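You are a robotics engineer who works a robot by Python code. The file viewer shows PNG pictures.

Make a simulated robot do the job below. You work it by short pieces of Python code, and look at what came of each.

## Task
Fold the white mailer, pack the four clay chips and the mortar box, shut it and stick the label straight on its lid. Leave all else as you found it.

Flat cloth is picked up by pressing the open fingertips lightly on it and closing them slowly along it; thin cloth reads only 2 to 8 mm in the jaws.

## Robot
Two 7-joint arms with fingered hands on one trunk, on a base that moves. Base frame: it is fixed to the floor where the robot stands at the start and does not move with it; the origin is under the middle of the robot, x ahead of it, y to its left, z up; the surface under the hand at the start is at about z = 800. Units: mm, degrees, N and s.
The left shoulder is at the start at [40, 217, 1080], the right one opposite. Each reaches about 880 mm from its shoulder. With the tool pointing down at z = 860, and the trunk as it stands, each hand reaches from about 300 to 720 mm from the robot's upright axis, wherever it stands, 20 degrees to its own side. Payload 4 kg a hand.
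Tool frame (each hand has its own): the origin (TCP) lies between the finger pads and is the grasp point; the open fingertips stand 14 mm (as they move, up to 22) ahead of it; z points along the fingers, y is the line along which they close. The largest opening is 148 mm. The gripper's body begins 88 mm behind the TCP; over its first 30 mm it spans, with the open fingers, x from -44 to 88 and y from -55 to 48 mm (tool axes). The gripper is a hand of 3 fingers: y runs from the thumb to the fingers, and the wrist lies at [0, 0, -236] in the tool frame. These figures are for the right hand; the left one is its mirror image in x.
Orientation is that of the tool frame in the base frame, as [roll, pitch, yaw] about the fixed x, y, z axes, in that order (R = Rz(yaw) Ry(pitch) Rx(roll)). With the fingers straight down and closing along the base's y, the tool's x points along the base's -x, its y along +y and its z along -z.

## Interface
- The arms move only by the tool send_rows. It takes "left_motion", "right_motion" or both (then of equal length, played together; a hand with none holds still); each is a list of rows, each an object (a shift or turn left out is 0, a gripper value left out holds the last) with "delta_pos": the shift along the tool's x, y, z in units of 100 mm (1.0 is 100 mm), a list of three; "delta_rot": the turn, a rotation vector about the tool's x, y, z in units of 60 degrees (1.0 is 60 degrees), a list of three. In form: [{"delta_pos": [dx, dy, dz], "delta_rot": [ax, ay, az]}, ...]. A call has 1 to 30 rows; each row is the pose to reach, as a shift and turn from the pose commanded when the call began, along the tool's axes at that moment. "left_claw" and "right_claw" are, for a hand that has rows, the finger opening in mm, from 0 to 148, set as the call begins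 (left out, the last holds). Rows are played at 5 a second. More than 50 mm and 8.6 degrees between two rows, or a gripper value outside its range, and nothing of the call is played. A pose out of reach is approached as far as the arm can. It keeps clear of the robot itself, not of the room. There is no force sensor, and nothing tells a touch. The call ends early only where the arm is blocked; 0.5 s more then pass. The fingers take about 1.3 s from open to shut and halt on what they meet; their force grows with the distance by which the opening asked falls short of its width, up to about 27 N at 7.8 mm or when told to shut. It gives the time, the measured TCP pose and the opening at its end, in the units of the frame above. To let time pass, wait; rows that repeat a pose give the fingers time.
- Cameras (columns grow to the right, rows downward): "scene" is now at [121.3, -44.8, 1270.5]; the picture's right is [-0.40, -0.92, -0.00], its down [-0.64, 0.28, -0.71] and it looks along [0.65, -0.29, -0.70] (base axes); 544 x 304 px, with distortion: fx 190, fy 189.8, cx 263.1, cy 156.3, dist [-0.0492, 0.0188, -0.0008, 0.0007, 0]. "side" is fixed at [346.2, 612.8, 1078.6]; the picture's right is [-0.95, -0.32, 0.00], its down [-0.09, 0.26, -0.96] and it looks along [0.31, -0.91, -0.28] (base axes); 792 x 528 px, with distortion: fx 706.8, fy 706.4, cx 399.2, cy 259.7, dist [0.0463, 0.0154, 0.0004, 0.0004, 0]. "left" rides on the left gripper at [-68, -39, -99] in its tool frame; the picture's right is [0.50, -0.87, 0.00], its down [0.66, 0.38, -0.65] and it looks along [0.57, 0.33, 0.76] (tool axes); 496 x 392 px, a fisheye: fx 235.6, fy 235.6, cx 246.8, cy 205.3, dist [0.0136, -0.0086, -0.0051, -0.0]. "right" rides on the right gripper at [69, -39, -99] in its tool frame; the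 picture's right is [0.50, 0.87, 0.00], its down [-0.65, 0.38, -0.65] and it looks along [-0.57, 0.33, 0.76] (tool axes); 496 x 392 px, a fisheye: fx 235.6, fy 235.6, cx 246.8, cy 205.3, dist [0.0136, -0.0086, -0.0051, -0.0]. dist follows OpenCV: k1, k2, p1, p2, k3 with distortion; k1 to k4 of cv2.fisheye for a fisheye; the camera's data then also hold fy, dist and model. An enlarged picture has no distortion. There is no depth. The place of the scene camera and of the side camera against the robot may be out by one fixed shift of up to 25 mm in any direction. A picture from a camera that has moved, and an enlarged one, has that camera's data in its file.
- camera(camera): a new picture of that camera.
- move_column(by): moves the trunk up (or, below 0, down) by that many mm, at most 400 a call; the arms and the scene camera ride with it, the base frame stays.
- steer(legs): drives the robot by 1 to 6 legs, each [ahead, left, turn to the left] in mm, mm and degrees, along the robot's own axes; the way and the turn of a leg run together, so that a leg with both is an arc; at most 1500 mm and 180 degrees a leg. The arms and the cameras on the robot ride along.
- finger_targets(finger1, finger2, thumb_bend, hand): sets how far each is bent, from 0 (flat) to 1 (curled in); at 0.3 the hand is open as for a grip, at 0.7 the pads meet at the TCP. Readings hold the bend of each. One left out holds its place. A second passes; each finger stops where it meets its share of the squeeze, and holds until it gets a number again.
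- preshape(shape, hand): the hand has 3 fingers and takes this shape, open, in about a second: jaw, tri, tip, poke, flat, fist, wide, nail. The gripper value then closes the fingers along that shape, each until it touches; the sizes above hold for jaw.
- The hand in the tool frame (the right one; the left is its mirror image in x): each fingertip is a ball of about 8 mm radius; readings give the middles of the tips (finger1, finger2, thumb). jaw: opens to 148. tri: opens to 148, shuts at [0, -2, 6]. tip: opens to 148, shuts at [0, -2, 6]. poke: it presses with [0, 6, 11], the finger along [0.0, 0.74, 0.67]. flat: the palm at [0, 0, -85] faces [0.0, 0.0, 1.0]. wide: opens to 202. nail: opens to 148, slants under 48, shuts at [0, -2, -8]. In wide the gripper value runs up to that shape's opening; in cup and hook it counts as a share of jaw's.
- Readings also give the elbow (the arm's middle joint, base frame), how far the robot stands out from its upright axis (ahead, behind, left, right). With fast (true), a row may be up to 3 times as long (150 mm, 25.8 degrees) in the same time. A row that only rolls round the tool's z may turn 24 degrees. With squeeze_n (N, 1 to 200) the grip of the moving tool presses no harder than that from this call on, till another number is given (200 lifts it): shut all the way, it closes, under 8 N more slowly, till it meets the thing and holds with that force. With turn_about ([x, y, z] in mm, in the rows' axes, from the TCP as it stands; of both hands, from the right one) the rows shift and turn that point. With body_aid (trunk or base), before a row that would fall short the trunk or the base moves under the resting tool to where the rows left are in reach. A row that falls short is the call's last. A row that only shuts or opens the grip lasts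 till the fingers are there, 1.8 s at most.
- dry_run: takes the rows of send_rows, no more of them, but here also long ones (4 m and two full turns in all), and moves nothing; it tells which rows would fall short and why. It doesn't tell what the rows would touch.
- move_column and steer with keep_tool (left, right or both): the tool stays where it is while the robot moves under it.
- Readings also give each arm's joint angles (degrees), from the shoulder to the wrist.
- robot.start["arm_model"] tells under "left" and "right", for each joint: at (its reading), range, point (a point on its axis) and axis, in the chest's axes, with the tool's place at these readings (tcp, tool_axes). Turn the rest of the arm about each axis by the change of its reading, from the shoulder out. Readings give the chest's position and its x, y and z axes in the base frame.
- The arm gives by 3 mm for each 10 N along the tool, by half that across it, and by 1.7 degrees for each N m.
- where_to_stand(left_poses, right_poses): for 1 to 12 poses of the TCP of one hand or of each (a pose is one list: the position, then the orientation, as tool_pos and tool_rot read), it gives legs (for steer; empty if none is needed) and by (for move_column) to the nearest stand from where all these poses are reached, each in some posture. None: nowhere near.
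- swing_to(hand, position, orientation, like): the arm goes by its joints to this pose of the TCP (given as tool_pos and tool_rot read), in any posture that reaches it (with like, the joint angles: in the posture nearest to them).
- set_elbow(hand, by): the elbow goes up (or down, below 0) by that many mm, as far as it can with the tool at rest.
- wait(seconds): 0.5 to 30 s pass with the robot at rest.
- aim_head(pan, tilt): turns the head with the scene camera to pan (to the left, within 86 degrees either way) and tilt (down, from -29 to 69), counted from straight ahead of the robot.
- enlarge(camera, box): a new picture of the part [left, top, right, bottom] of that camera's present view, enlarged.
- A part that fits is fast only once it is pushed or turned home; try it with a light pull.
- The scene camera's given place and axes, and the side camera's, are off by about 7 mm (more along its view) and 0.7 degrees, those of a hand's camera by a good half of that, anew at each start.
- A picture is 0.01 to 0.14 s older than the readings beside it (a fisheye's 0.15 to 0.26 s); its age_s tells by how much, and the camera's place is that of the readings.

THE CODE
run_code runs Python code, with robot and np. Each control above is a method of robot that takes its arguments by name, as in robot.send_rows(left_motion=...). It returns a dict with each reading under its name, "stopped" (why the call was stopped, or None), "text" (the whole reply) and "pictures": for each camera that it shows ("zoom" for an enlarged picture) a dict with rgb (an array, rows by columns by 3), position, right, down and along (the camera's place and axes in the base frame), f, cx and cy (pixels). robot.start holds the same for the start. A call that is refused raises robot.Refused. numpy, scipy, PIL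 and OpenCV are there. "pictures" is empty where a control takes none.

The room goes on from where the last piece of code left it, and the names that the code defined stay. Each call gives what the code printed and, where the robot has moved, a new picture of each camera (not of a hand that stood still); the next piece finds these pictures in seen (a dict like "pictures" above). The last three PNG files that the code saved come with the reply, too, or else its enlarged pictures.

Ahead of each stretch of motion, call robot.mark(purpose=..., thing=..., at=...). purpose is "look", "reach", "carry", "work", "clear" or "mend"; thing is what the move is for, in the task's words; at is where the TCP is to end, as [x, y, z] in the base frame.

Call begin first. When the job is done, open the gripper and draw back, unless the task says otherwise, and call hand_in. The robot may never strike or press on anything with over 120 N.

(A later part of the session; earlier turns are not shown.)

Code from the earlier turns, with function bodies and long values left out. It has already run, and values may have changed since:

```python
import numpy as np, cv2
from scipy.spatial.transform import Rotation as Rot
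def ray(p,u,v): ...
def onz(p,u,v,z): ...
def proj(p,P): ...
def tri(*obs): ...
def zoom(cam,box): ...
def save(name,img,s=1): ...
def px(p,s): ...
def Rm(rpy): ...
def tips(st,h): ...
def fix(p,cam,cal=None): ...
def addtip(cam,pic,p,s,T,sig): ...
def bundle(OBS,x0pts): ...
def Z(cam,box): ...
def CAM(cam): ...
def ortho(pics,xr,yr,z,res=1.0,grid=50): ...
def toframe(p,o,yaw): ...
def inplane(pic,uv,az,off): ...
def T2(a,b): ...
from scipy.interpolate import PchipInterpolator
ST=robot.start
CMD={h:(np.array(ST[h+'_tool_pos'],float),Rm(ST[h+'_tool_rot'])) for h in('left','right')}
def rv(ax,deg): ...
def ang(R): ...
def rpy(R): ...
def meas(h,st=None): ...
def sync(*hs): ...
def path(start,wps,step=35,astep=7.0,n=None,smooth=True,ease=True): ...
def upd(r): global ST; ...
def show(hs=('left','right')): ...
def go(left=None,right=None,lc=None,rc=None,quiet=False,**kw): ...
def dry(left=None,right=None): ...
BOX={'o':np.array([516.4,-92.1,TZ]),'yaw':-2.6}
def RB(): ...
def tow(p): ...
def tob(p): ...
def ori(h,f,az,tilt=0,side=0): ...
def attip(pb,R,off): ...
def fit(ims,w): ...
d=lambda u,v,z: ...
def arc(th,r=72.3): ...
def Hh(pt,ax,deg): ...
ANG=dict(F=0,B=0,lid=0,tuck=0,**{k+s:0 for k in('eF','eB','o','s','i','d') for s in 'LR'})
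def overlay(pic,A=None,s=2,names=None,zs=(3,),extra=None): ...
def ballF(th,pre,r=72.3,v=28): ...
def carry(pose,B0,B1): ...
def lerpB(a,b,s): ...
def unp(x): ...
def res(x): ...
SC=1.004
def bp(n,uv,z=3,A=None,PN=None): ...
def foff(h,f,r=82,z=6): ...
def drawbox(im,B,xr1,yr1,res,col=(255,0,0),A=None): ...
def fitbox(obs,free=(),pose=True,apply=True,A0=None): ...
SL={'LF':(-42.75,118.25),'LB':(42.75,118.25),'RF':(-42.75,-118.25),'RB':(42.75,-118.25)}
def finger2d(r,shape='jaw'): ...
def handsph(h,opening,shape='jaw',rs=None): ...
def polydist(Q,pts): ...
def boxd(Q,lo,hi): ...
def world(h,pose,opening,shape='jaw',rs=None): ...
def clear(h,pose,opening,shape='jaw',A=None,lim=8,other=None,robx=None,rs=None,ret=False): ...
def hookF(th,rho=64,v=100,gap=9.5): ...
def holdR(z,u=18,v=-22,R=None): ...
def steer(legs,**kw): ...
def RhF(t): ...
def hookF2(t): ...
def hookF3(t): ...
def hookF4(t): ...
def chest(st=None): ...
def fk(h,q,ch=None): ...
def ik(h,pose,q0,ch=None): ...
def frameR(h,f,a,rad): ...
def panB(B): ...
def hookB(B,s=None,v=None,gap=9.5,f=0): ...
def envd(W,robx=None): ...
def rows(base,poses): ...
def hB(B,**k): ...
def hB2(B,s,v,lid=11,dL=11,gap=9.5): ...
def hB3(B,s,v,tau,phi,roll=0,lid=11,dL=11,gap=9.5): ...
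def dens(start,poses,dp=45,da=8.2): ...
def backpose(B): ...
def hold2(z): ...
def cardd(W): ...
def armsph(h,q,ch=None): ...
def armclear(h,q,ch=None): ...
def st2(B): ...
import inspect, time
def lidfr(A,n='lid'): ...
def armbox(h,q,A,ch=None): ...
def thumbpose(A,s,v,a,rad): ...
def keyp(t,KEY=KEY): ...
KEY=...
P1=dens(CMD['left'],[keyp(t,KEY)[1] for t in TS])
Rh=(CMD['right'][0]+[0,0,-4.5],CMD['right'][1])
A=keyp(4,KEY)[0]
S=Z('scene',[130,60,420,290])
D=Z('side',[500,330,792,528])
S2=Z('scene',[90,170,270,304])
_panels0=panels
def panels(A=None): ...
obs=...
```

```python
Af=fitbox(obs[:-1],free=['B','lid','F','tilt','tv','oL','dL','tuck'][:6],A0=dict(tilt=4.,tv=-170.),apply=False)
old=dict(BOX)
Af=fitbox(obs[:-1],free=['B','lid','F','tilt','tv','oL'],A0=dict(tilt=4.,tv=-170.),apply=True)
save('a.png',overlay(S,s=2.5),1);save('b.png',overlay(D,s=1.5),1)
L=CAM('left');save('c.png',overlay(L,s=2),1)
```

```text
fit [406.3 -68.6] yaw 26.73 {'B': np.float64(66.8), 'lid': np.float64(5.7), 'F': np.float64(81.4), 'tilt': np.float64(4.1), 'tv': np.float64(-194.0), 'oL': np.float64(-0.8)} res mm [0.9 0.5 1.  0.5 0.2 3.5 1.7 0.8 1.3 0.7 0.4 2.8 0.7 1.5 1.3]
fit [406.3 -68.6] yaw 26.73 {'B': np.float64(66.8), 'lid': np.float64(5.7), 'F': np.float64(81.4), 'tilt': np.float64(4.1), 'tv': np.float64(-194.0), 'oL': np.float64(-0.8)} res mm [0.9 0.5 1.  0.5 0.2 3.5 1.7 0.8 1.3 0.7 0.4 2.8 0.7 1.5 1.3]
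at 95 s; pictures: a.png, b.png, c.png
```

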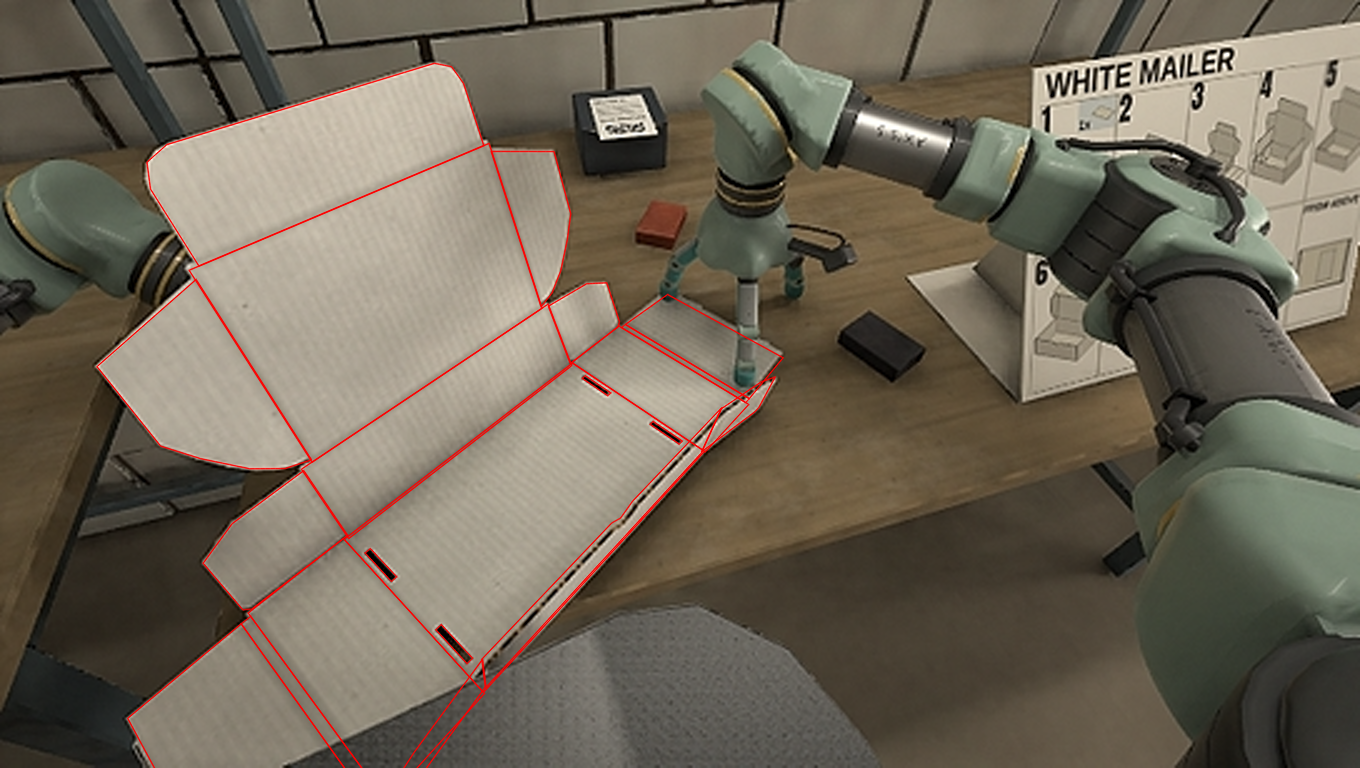

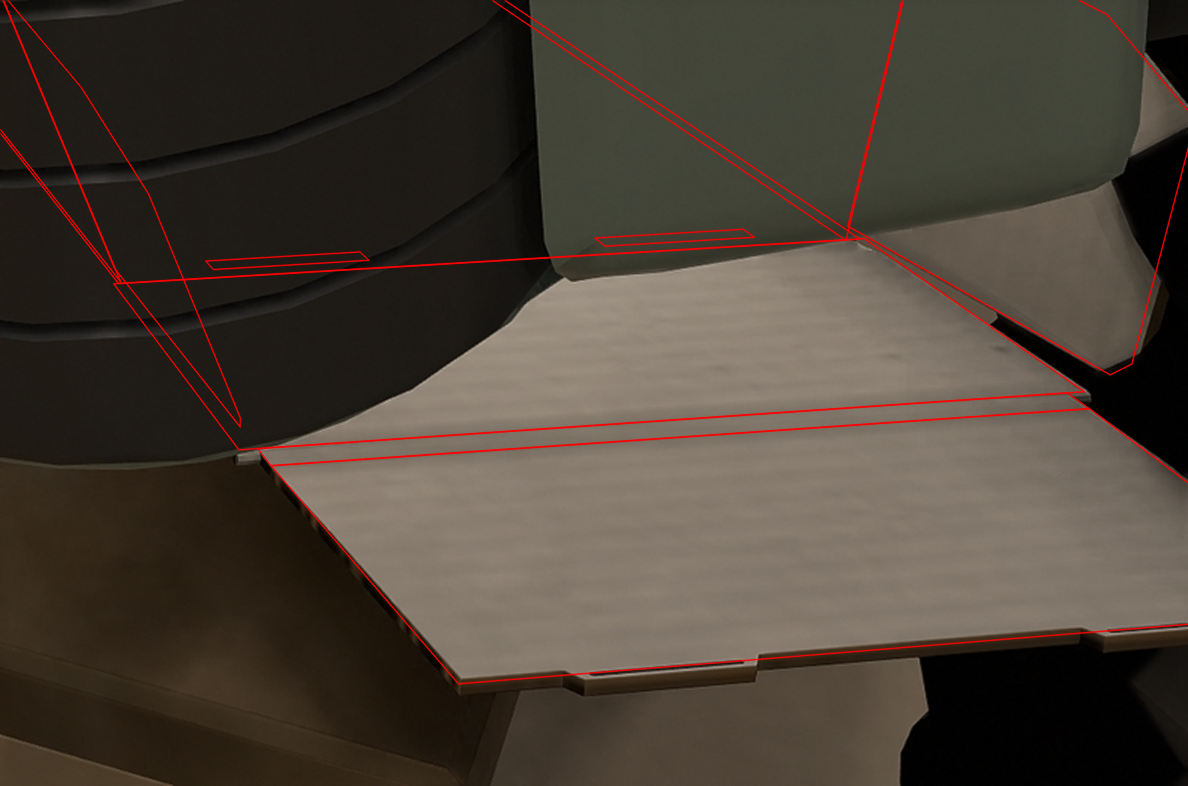

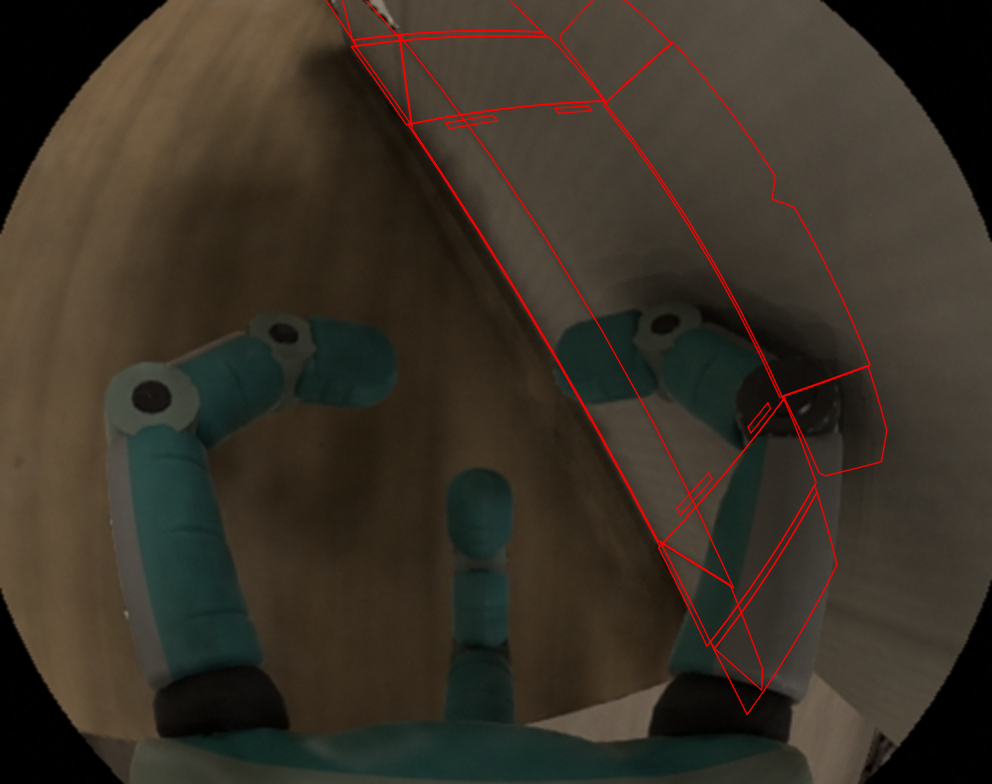

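```python
Rr=CAM('right');save('a.png',overlay(Rr,dict(tilt=0),s=2,extra=tips(ST,'right')),1)
RZ=Z('right',[170,200,330,320]);save('b.png',overlay(RZ,dict(tilt=0),s=2,extra=tips(ST,'right')),1)
show()
print(clear('left',meas('left'),43,'nail',lim=10))
```

```text
left pos [542.9  13.4 877.2] err [-2.6 -1.4 -1.2] aerr 0.3 open 42.8 q [75.4, 24.1, -72.5, 66.2, -83.8, 98.6, -135.4] 
   tips(box) [[184.0, -8.4, 81.0], [166.3, 38.3, 60.9], [141.3, 15.4, 103.8]]
right pos [ 518.8 -325.8  816.8] err [-1.3 -1.4 12.1] aerr 1.3 open 140.4 q [75.3, 52.2, -72.7, 98.1, -141.2, 120.8, 86.1] 
   tips(box) [[-66.0, -220.8, 9.1], [62.0, -267.6, 10.1], [-42.1, -353.3, 14.0]]
lid:f2_2=-0.3 lid:f2_1=0.8
at 95 s; pictures: a.png, b.png
```

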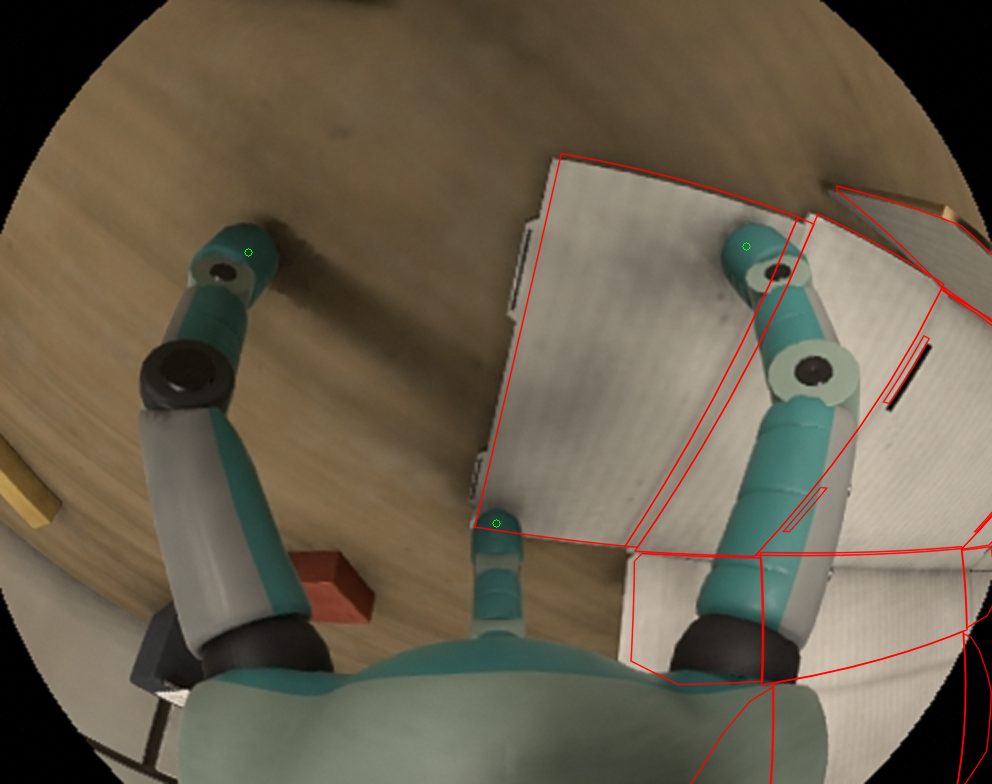

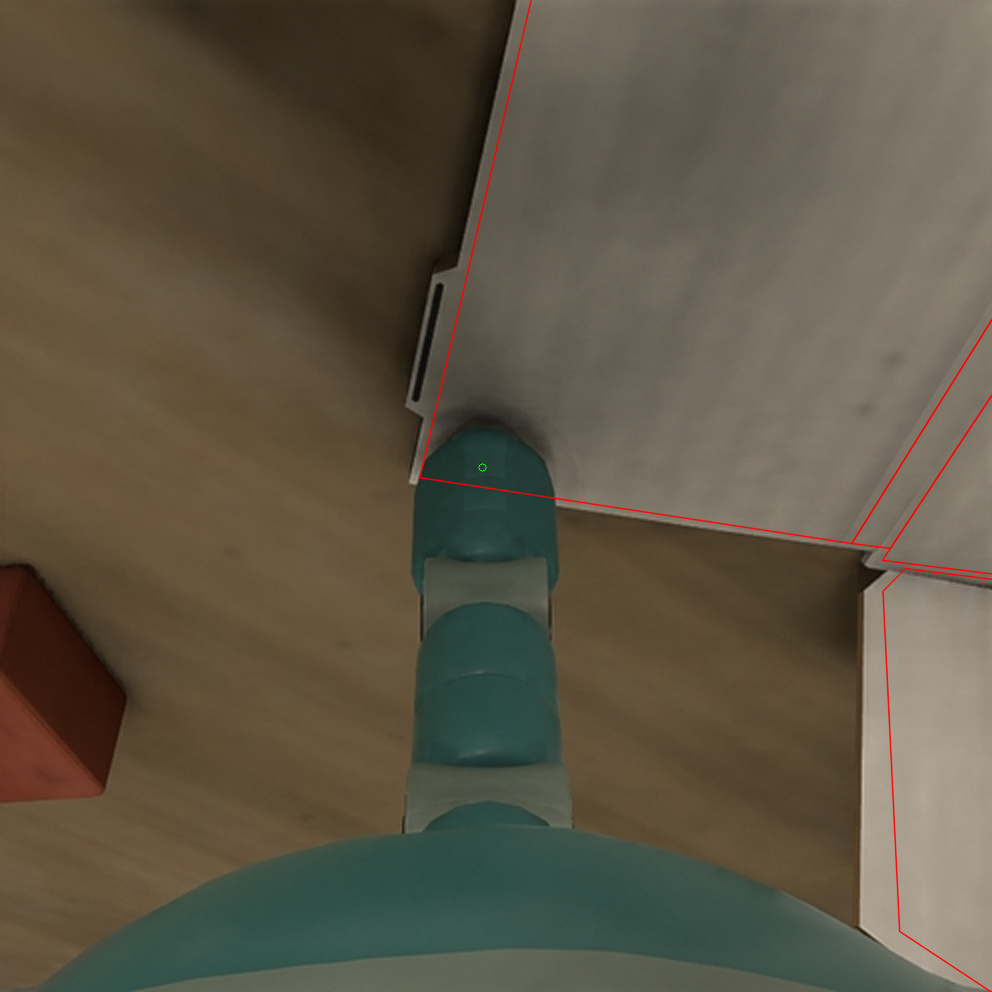

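```python
p,R=meas('right');w=np.degrees(Rot.from_matrix(CMD['right'][1].T@R).as_rotvec());print('tool-frame rot err',w.round(2),ST['right_fingertips'],ST['right_bend'],ST['left_fingertips'],ST['left_bend'])
print('cmd tips z',np.round(tob(CMD['right'][0]+np.array(ST['right_fingertips'])@CMD['right'][1].T),1))
T=lidfr({});p,R=CMD['left']
a0=T[:3,:3].T@RB().T@(-R[:,2]);r0=T[:3,:3].T@RB().T@(R@np.array([0,-1.,0]));k0=(tob(p+R@foff('left',2,53,-14))/SC-T[:3,3])@T[:3,:3];print(a0.round(2),r0.round(2),k0.round(1))
def keyq(t,KEY):
    M=np.array([[*k[:5],*k[5],*k[6],k[7]] for k in KEY],float);x=PchipInterpolator(np.arange(len(KEY)),M)(t)
    A=dict(B=x[0],lid=x[1],dL=x[2],tilt=x[11]);return A,thumbpose(A,x[3],x[4],x[5:8],x[8:11])
KEY2=[(66.8,5.7,0,k0[0]-81,k0[1],a0,r0,4.1),
(64,6,0,128,-45,(.68,.55,-.5),(.55,0,.8),3),
(70,7,0,122,-85,(.66,.56,-.5),(.55,0,.8),2),
(90,7,0,114,-88,(.6,.56,-.57),(.55,.05,.8),1),
(115,6,0,104,-85,(.55,.57,-.62),(.55,.1,.8),0),
(140,4,0,92,-80,(.45,.6,-.66),(.55,.15,.8),0)]
ch=chest();q=ST['left_joint angles']
for t in np.arange(0,5.01,.5):
    A,ps=keyq(t,KEY2);q,e=ik('left',ps,q,ch)
    tk=tow(bp('tuck',np.array([(377,90),(377,0),(377,-90),(358,108)]),A=A))
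    print(t,'B%.0f'%A['B'],ps[0].round(),'e%.1f'%e,q.round(),armclear('left',q,ch)['other'],armbox('left',q,A,ch),'belly%.0f'%envd(tk)['belly'].min(),clear('left',ps,47,'nail',A,lim=14,other=world('right',meas('right'),140)),[c for c in clear('right',meas('right'),140,'jaw',A,lim=25,ret=True) if c[0] in('dR','lid','tuck','eBR')])
```

```text
tool-frame rot err [-1.1 -0.  -0.6] [[68.3, 38.4, 7.2], [-67.9, 38.9, 6.2], [-0.1, -77.6, 6.2]] [0.32, 0.32, 0.32] [[-27.0, 15.9, -8.1], [26.9, 16.3, -7.9], [-0.5, -31.0, -5.3]] [0.61, 0.61, 0.51]
cmd tips z [[ -63.5 -219.8   -3.7]
 [  63.8 -267.9   -2.7]
 [ -41.1 -352.4    3.4]]
[ 0.7  0.5 -0.5] [0.5 0.1 0.9] [200.3  29.7  -9.7]
0.0 B67 [545.  15. 878.] e0.0 [  76.   23.  -73.   64.  -84.   99. -137.] 43 (85, 'dL') belly318 lid:f2_2=0 lid:f2_1=1.4 []
0.5 B64 [564. -19. 874.] e0.0 [  76.   15.  -73.   50.  -82.  103. -138.] 41 (61, 'dL') belly321 lid:f2_2=0 lid:f2_1=1.7 []
1.0 B64 [577. -47. 872.] e0.0 [  77.    9.  -74.   39.  -82.  105. -142.] 47 (24, 'dL') belly320 lid:f2_2=0 lid:f2_1=1.9 []
1.5 B66 [586. -71. 870.] e0.0 [  78.    4.  -74.   34.  -82.  104. -144.] 60 (0, 'dL') belly312 lid:f2_2=0 lid:f2_1=1.9 []
2.0 B70 [587. -86. 871.] e0.0 [  78.    5.  -73.   39.  -84.   98. -139.] 59 (5, 'dL') belly296 lid:f2_2=0 lid:f2_1=1.9 []
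2.5 B78 [578. -95. 876.] e0.0 [  77.    8.  -73.   52.  -87.   91. -133.] 51 (30, 'dL') belly268 lid:f2_2=0 lid:f2_1=2.2 []
3.0 B90 [ 564. -105.  880.] e0.0 [  78.   11.  -73.   64.  -92.   84. -127.] 52 (64, 'dL') belly226 lid:f2_2=0 lid:f2_1=2.6 []
3.5 B102 [ 549. -113.  881.] e0.0 [  79.   13.  -75.   77. -100.   78. -119.] 57 (102, 'dL') belly178 lid:f2_2=0 lid:f2_1=2.8 []
4.0 B115 [ 534. -120.  879.] e0.0 [  80.   14.  -78.   87. -110.   74. -111.] 64 (129, 'dL') belly126 lid:f2_2=0 lid:f2_1=3 []
4.5 B128 [ 522. -126.  874.] e0.0 [  81.   14.  -81.   96. -121.   72. -105.] 71 (133, 'lid') belly74 B:f2_2=13.8 lid:f2_2=0 lid:f2_1=3.2 []
5.0 B140 [ 511. -131.  866.] e0.0 [  82.   13.  -85.  102. -132.   72. -101.] 74 (137, 'lid') belly21 B:f2_2=10 B:tip2=12.7 lid:f2_2=0 lid:f2_1=3.5 []
at 95 s; pictures: none, as the robot has not moved
```

```python
KEY2=[(66.8,5.7,0,k0[0]-81,k0[1],a0,r0,4.1),
(65,6,0,122,-30,(.68,.55,-.5),(.55,0,.8),3.5),
(73,7,0,120,-66,(.66,.56,-.5),(.55,0,.8),2.5),
(89,7,0,113,-86,(.6,.56,-.57),(.55,.05,.8),1),
(115,6,0,104,-88,(.55,.57,-.62),(.55,.1,.8),0),
(140,4,0,92,-85,(.45,.6,-.66),(.55,.15,.8),0)]
q=ST['left_joint angles']
for t in np.arange(0,3.01,.5):
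    A,ps=keyq(t,KEY2);q,e=ik('left',ps,q,ch);print(t,armbox('left',q,A,ch),q.round())
P=dens(CMD['left'],[keyq(t,KEY2)[1] for t in np.linspace(0,3,10)[1:]]);print(len(P))
robot.mark(purpose='work',thing='back wall of the white mailer',at=P[-1][0].round().tolist())
go(left=P)
A=keyq(3,KEY2)[0]
S=Z('scene',[130,60,420,290]);save('a.png',overlay(S,A,s=2.5),1)
RZ=Z('right',[170,200,330,320]);save('b.png',overlay(RZ,dict(tilt=0),s=1.5,extra=tips(ST,'right')),1)
```

```text
0.0 (85, 'dL') [  76.   23.  -73.   64.  -84.   99. -137.]
0.5 (69, 'dL') [  75.   17.  -73.   54.  -82.  101. -136.]
1.0 (48, 'dL') [  76.   13.  -73.   47.  -82.  103. -137.]
1.5 (37, 'dL') [  76.   10.  -73.   46.  -83.  100. -136.]
2.0 (42, 'dL') [  77.   10.  -73.   52.  -85.   94. -132.]
2.5 (46, 'dL') [  77.   10.  -73.   56.  -87.   89. -130.]
3.0 (63, 'dL') [  77.   11.  -73.   64.  -91.   84. -128.]
9
t 97.0
left pos [ 561.2 -103.4  877.7] err [-3.  -0.9 -0.9] aerr 0.2 open 47.7 q [77.6, 11.8, -73.5, 65.9, -90.5, 83.1, -126.3] 
   tips(box) [[146.3, -120.4, 88.9], [134.0, -75.7, 61.2], [99.8, -95.1, 99.3]]
at 97 s; pictures: scene, left, side, a.png, b.png
```

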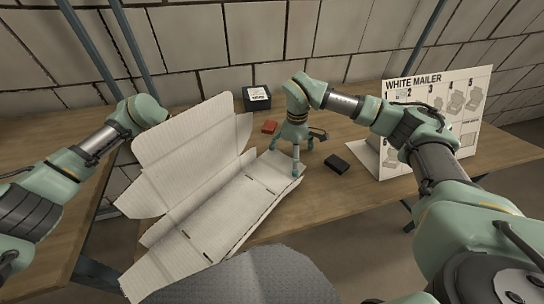

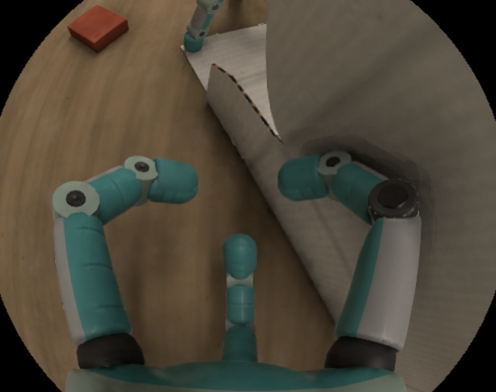

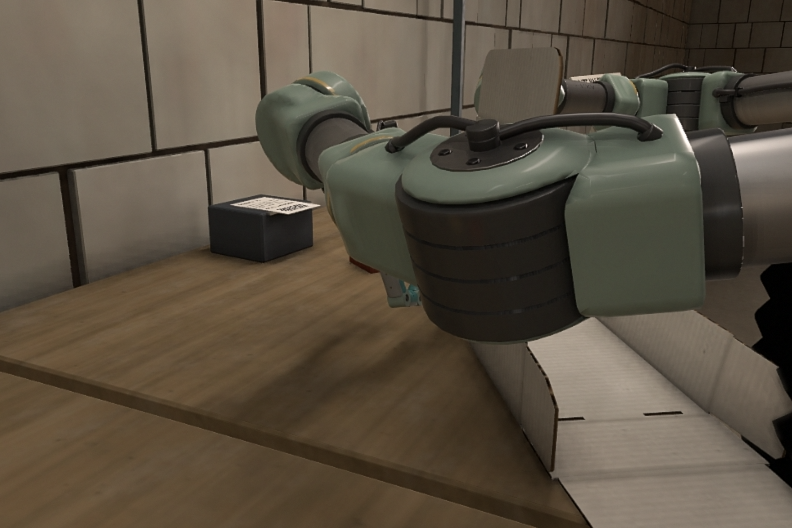

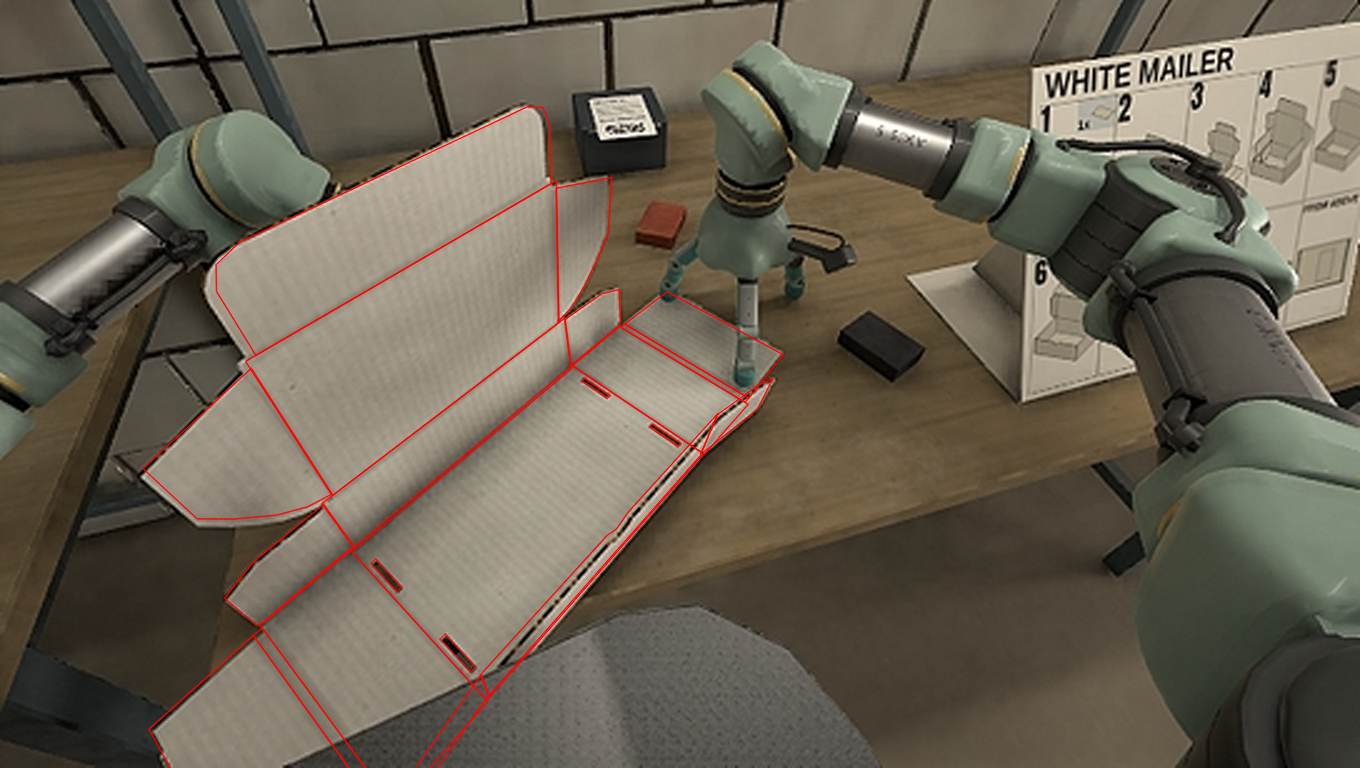

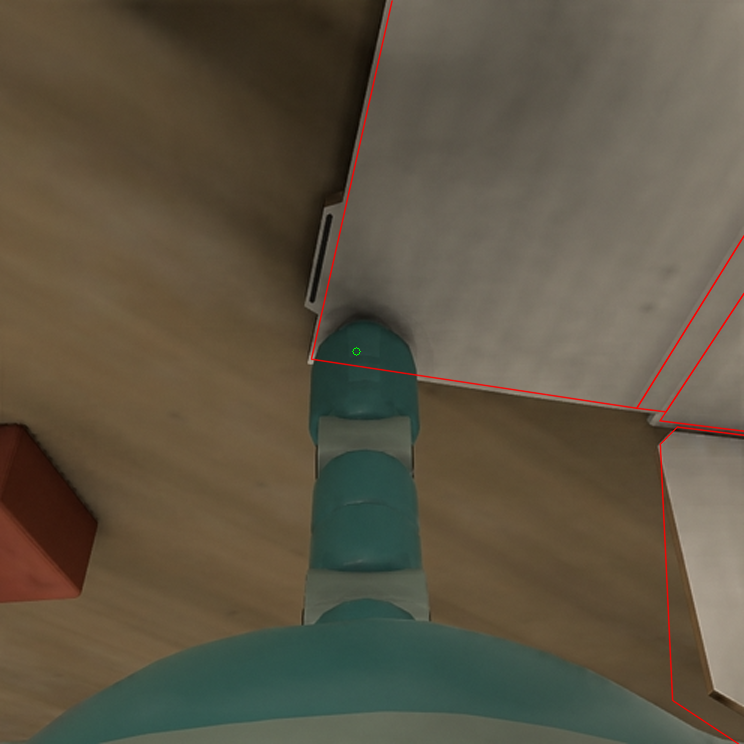

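```python
KEY2[-1]=(139,4,0,92,-85,(.45,.6,-.66),(.55,.15,.8),0)
P=dens(CMD['left'],[keyq(t,KEY2)[1] for t in np.linspace(3,5,9)[1:]]);print(len(P))
robot.mark(purpose='work',thing='back wall of the white mailer',at=P[-1][0].round().tolist())
go(left=P)
A=keyq(5,KEY2)[0]
S=Z('scene',[130,74,420,304]);save('a.png',overlay(S,A,s=2.5),1)
D=Z('side',[450,200,792,528]);save('b.png',overlay(D,A,s=1.5),1)
L=CAM('left');save('c.png',overlay(L,A,s=2),1)
```

```text
8
t 99.2
left pos [ 511.8 -136.7  867.3] err [-2.9 -1.4  1.2] aerr 0.3 open 42.4 q [84.8, 13.3, -87.6, 101.7, -128.4, 68.1, -98.7] 
   tips(box) [[70.7, -128.0, 92.8], [87.8, -87.7, 61.3], [34.5, -96.1, 69.4]]
at 100 s; pictures: scene, left, side, a.png, b.png, c.png
```

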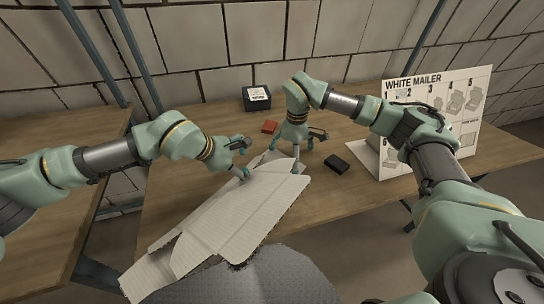

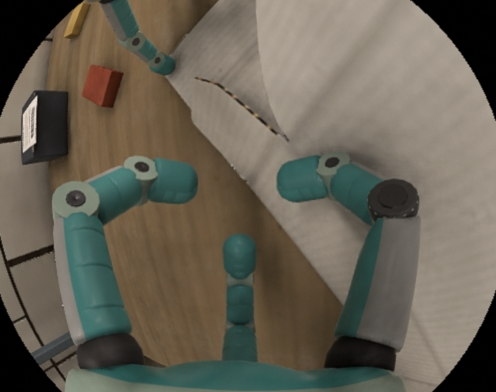

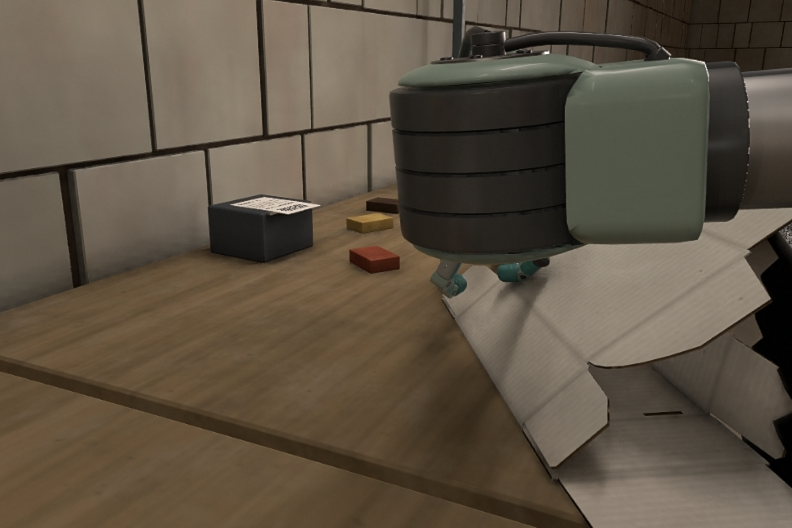

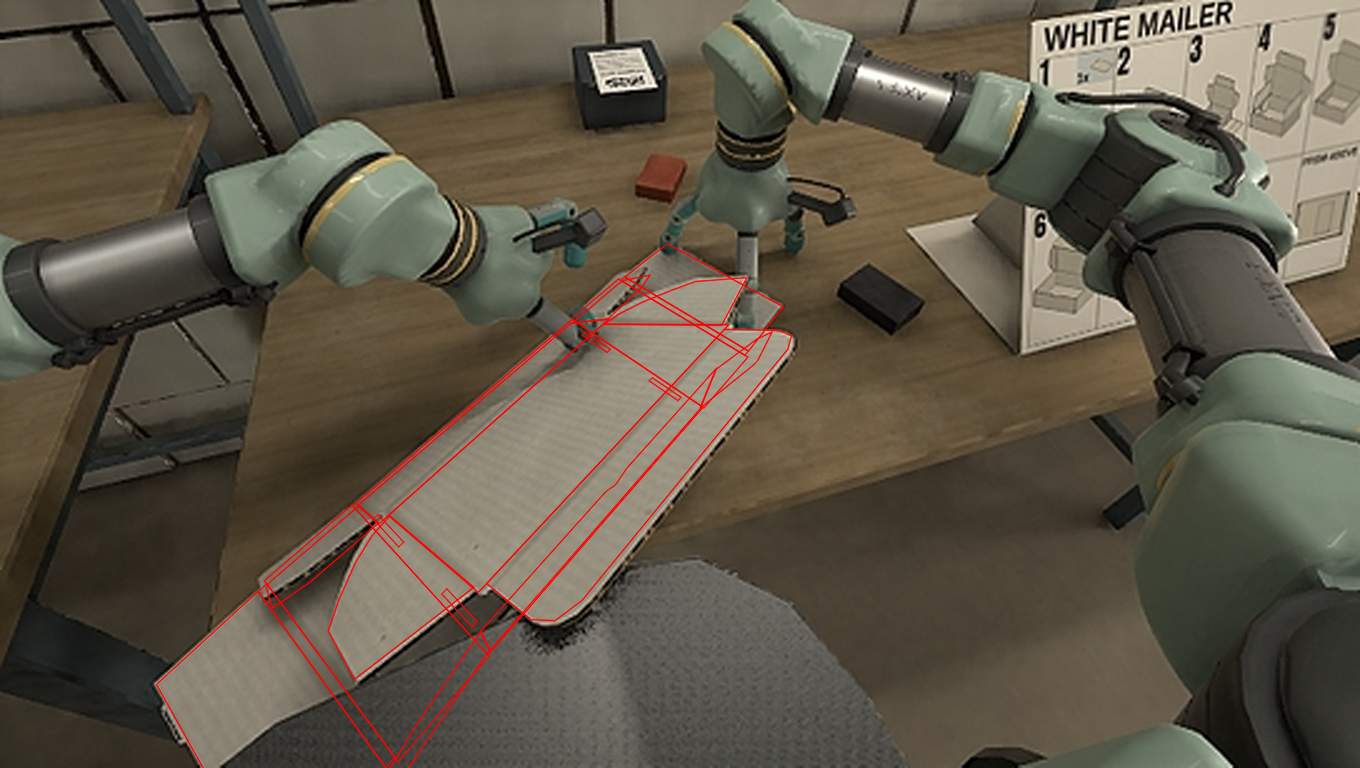

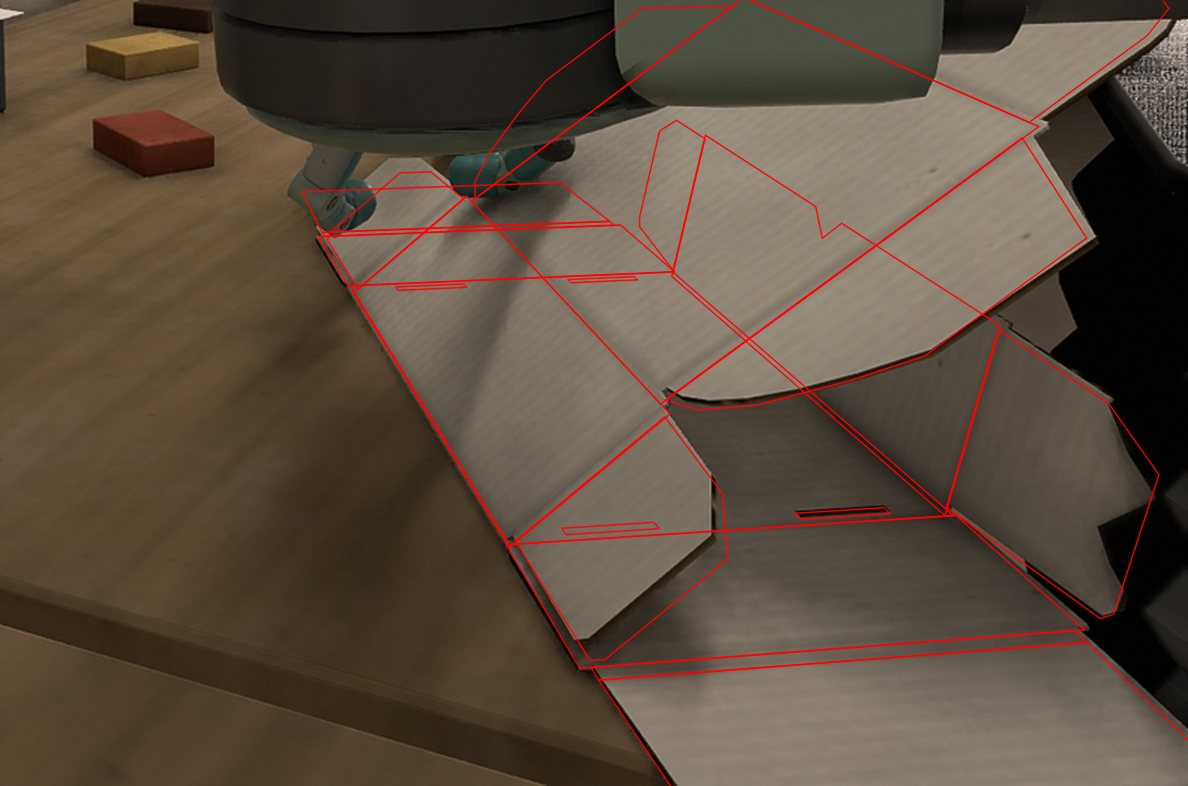

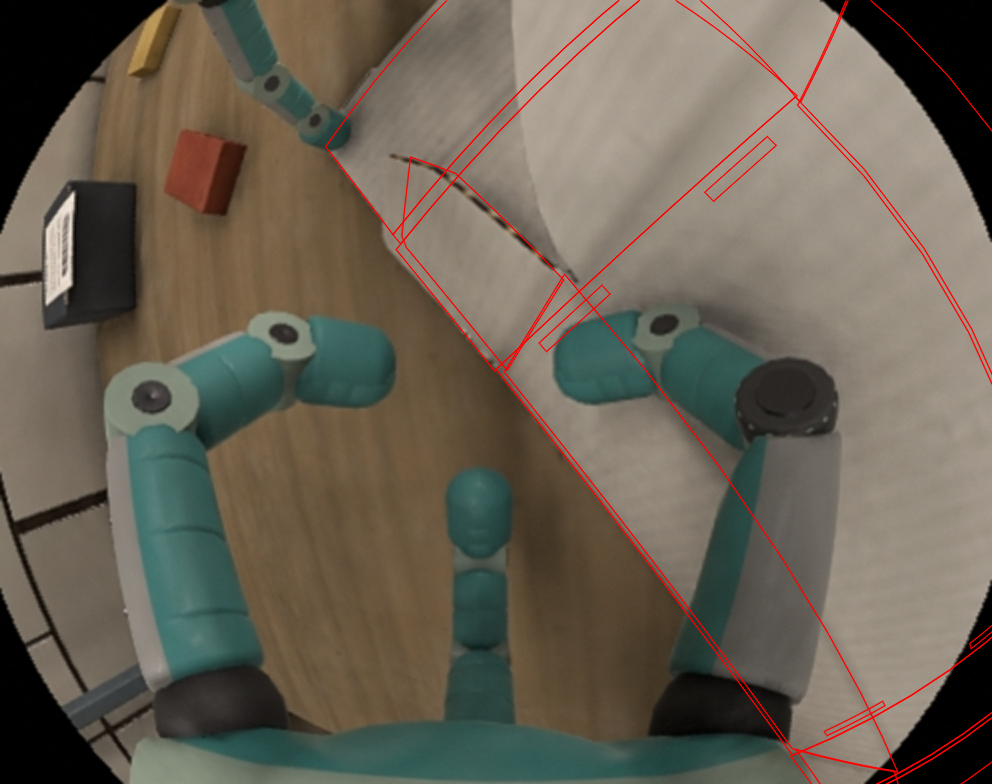

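```python
ANG.update(tilt=0.,oL=0.)
A=dict(B=143,lid=2.5,dL=0,tilt=0)
ps=thumbpose(A,78,-85,(.45,.6,-.66),(.55,.15,.8));print(clear('left',ps,47,'nail',A,lim=14))
P=path(CMD['left'],[ps],n=3)
go(left=P)
upd(robot.wait(seconds=3))
D=Z('side',[450,200,792,528]);save('b.png',overlay(D,A,s=1.5),1);show()
```

```text
B:f2_2=2.1 B:f2_1=8.1 lid:f2_2=0 lid:f2_1=3.5
t 100.8
left pos [ 518.9 -132.5  859.3] err [-2.6 -0.6  3.3] aerr 0.4 open 47.6 q [84.8, 13.3, -88.9, 101.4, -130.4, 67.7, -98.9] 
   tips(box) [[77.8, -127.5, 85.0], [96.3, -87.2, 54.4], [41.5, -95.5, 58.4]]
left pos [ 519.7 -133.9  857.2] err [-1.8 -2.   1.2] aerr 0.4 open 47.6 q [84.7, 13.3, -89.0, 101.5, -130.8, 67.7, -98.8] 
   tips(box) [[77.8, -129.2, 82.9], [96.5, -88.9, 52.3], [42.7, -96.6, 57.3]]
right pos [ 518.7 -325.   817.8] err [-1.4 -0.6 13.1] aerr 1.1 open 140.3 q [75.3, 52.1, -72.7, 97.9, -141.2, 120.9, 86.3] 
   tips(box) [[-65.0, -219.7, 10.9], [63.0, -267.5, 12.3], [-42.3, -352.3, 15.0]]
at 104 s; pictures: scene, left, side, b.png
```

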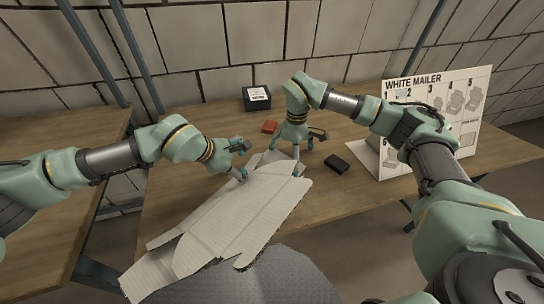

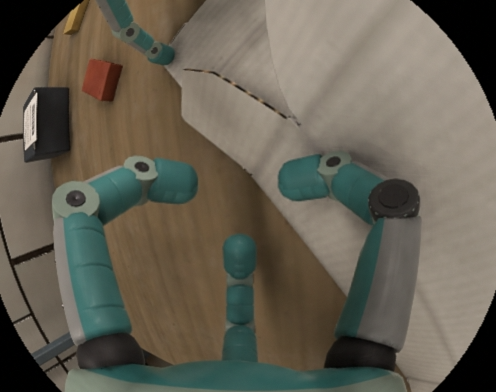

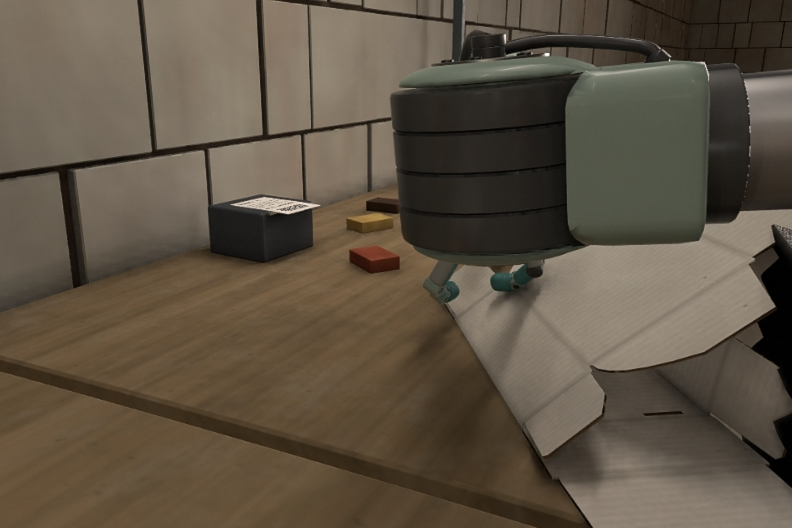

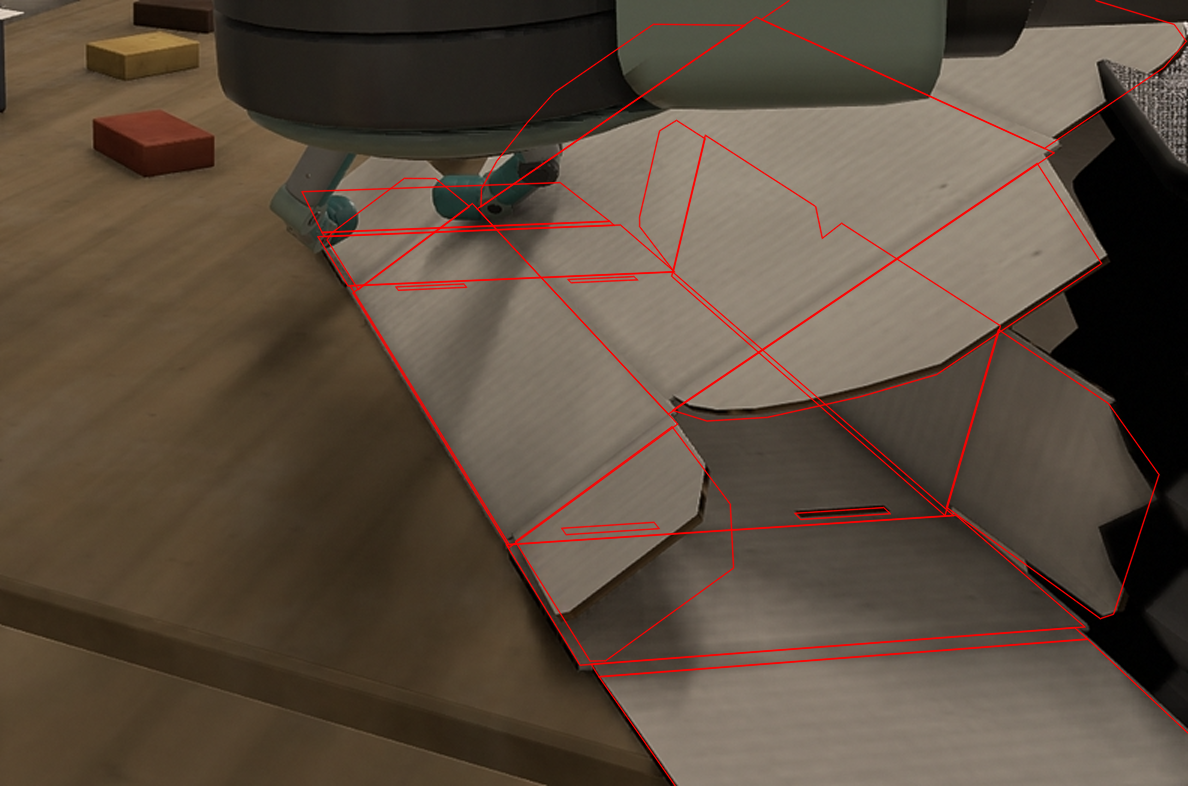

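```python
def mind(h,pose,opening,shape,PN,skip=(),robx=None,rs=None,other=None,sph=None):
    """smallest clearance; skip: set of (panel,part) pairs allowed to touch"""
    C,r,nm=sph or handsph(h,opening,shape,rs);W=pose[0]+C@pose[1].T;Bq=tob(W)/SC;D=envd(W,robx);nm=np.array(nm)
    for n,(T,pts) in PN.items():
        if not n.startswith('slot'): D[n]=polydist((Bq-T[:3,3])@T[:3,:3],pts)
    if other is not None: D['hand']=(np.linalg.norm(W[:,None]-other[0],axis=2)-other[1]).min(1)-15
    best=(1e9,'','')
    for n,d in D.items():
        d=d-r
        for pn,part in skip:
            if pn==n: d=np.where(nm==part,1e9,d)
        i=d.argmin()
        if d[i]<best[0]: best=(round(float(d[i]),1),n,str(nm[i]))
    return best
def earpt(e,th,lev=55,hgt=44,gap=9.5,A=None):
    g=1 if e[2]=='L' else -1;k=1 if e[1]=='B' else -1
    return bp(e,(k*(81+hgt),g*(121.3+lev)),1.5-gap,A={**(A or {}),e:th})
AR=dict(B=76,lid=1,F=80,eBL=-5,eBR=-5,eFL=-7,eFR=-8,tilt=0,dL=0,dR=0)
t0=time.time();res={}
for e,A1 in(('eBL',AR),('eFL',{**AR,'eBL':72})):
    ths=[-12,15,45,75,105,140];PNs=[panels({**A1,e:max(t,-5)}) for t in ths];Xs=[earpt(e,t,A=A1) for t in ths];print(e,np.round(Xs).tolist())
    for op in(100,148):
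        sph=handsph('left',op);out=[]
        for az in range(-180,180,15):
            for tilt in(-15,0,15):
                for side in(-15,0,15):
                    R=ori('left',2,az,tilt,side);m=(1e9,)
                    for X,PN in zip(Xs,PNs):
                        m=min(m,mind('left',attip(X,R,foff('left',2,op/2+8)),op,'jaw',PN,skip=[(e,'tip2'),(e,'f2_2'),(e,'f2_1')],robx=-80,sph=sph))
                        if m[0]<0: break
                    if m[0]>0: out.append((m,az,tilt,side))
        out.sort(reverse=True);res[e,op]=out;print(e,op,len(out));[print('  ',o) for o in out[:10]]
print(time.time()-t0)
```

```text
eBL [[112.0, 174.0, 39.0], [87.0, 178.0, 46.0], [61.0, 168.0, 52.0], [43.0, 145.0, 57.0], [38.0, 117.0, 58.0], [50.0, 86.0, 55.0]]
eBL 100 15
   ((15.2, 'iL', 'tip0'), 0, 0, 15)
   ((14.9, 'dL', 'f2_0'), 15, 0, 15)
   ((14.5, 'dL', 'palm'), -15, 0, 15)
   ((11.6, 'F', 'f0_1'), 30, 0, 15)
   ((8.2, 'dL', 'cam'), -30, 0, 15)
   ((5.8, 'sL', 'tip1'), -45, -15, 0)
   ((5.8, 'iL', 'tip1'), -60, -15, 0)
   ((5.8, 'iL', 'tip0'), 0, -15, 0)
   ((5.8, 'iL', 'tip0'), -15, -15, 0)
   ((5.8, 'iL', 'tip0'), -30, -15, 0)
eBL 148 9
   ((12.9, 'eFL', 'tip0'), 0, 15, 15)
   ((12.3, 'dL', 'palm'), -15, 15, 15)
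   ((4.5, 'eFL', 'tip1'), -60, 0, 0)
   ((3.6, 'eFL', 'tip1'), -60, 15, -15)
   ((3.3, 'eFL', 'f1_2'), -60, 0, -15)
   ((2.8, 'dL', 'f2_0'), -45, 15, 0)
   ((2.3, 'dL', 'f2_0'), -30, 15, 0)
   ((0.9, 'dL', 'f2_0'), -15, 15, 0)
   ((0.3, 'dL', 'cam'), -30, 15, 15)
eFL [[-109.0, 174.0, 41.0], [-84.0, 178.0, 46.0], [-57.0, 168.0, 51.0], [-39.0, 145.0, 54.0], [-34.0, 117.0, 55.0], [-47.0, 86.0, 52.0]]
eFL 100 21
   ((8.0, 'eBL', 'tip0'), -150, 15, -15)
   ((7.3, 'eBL', 'tip1'), -180, 15, 15)
   ((5.9, 'eBL', 'tip0'), -135, 15, -15)
   ((4.2, 'F', 'tip0'), 90, 15, -15)
   ((3.6, 'eBL', 'tip1'), 165, 15, 15)
   ((2.9, 'eBL', 'tip0'), -165, 15, -15)
   ((2.7, 'eBL', 'tip1'), 150, 15, 15)
   ((2.7, 'F', 'tip0'), 105, 15, -15)
   ((2.4, 'eBL', 'tip1'), 165, -15, 0)
   ((2.2, 'eBL', 'f0_2'), -150, 0, -15)
eFL 148 20
   ((20.8, 'F', 'tip0'), 90, 15, -15)
   ((16.3, 'B', 'tip1'), 105, 15, -15)
   ((14.7, 'belly', 'palm'), -120, 0, -15)
   ((14.5, 'eBL', 'tip0'), -120, 15, 0)
   ((14.5, 'F', 'tip1'), 75, 15, -15)
   ((14.3, 'eBL', 'f0_1'), -120, 0, 0)
   ((12.4, 'F', 'tip1'), 75, 15, 0)
   ((11.3, 'lid', 'tip0'), -180, 15, -15)
   ((10.4, 'eBL', 'f0_1'), -120, 0, 15)
   ((10.1, 'F', 'tip0'), 90, 15, 0)
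6.36543345451355
at 104 s; pictures: none, as the robot has not moved
```

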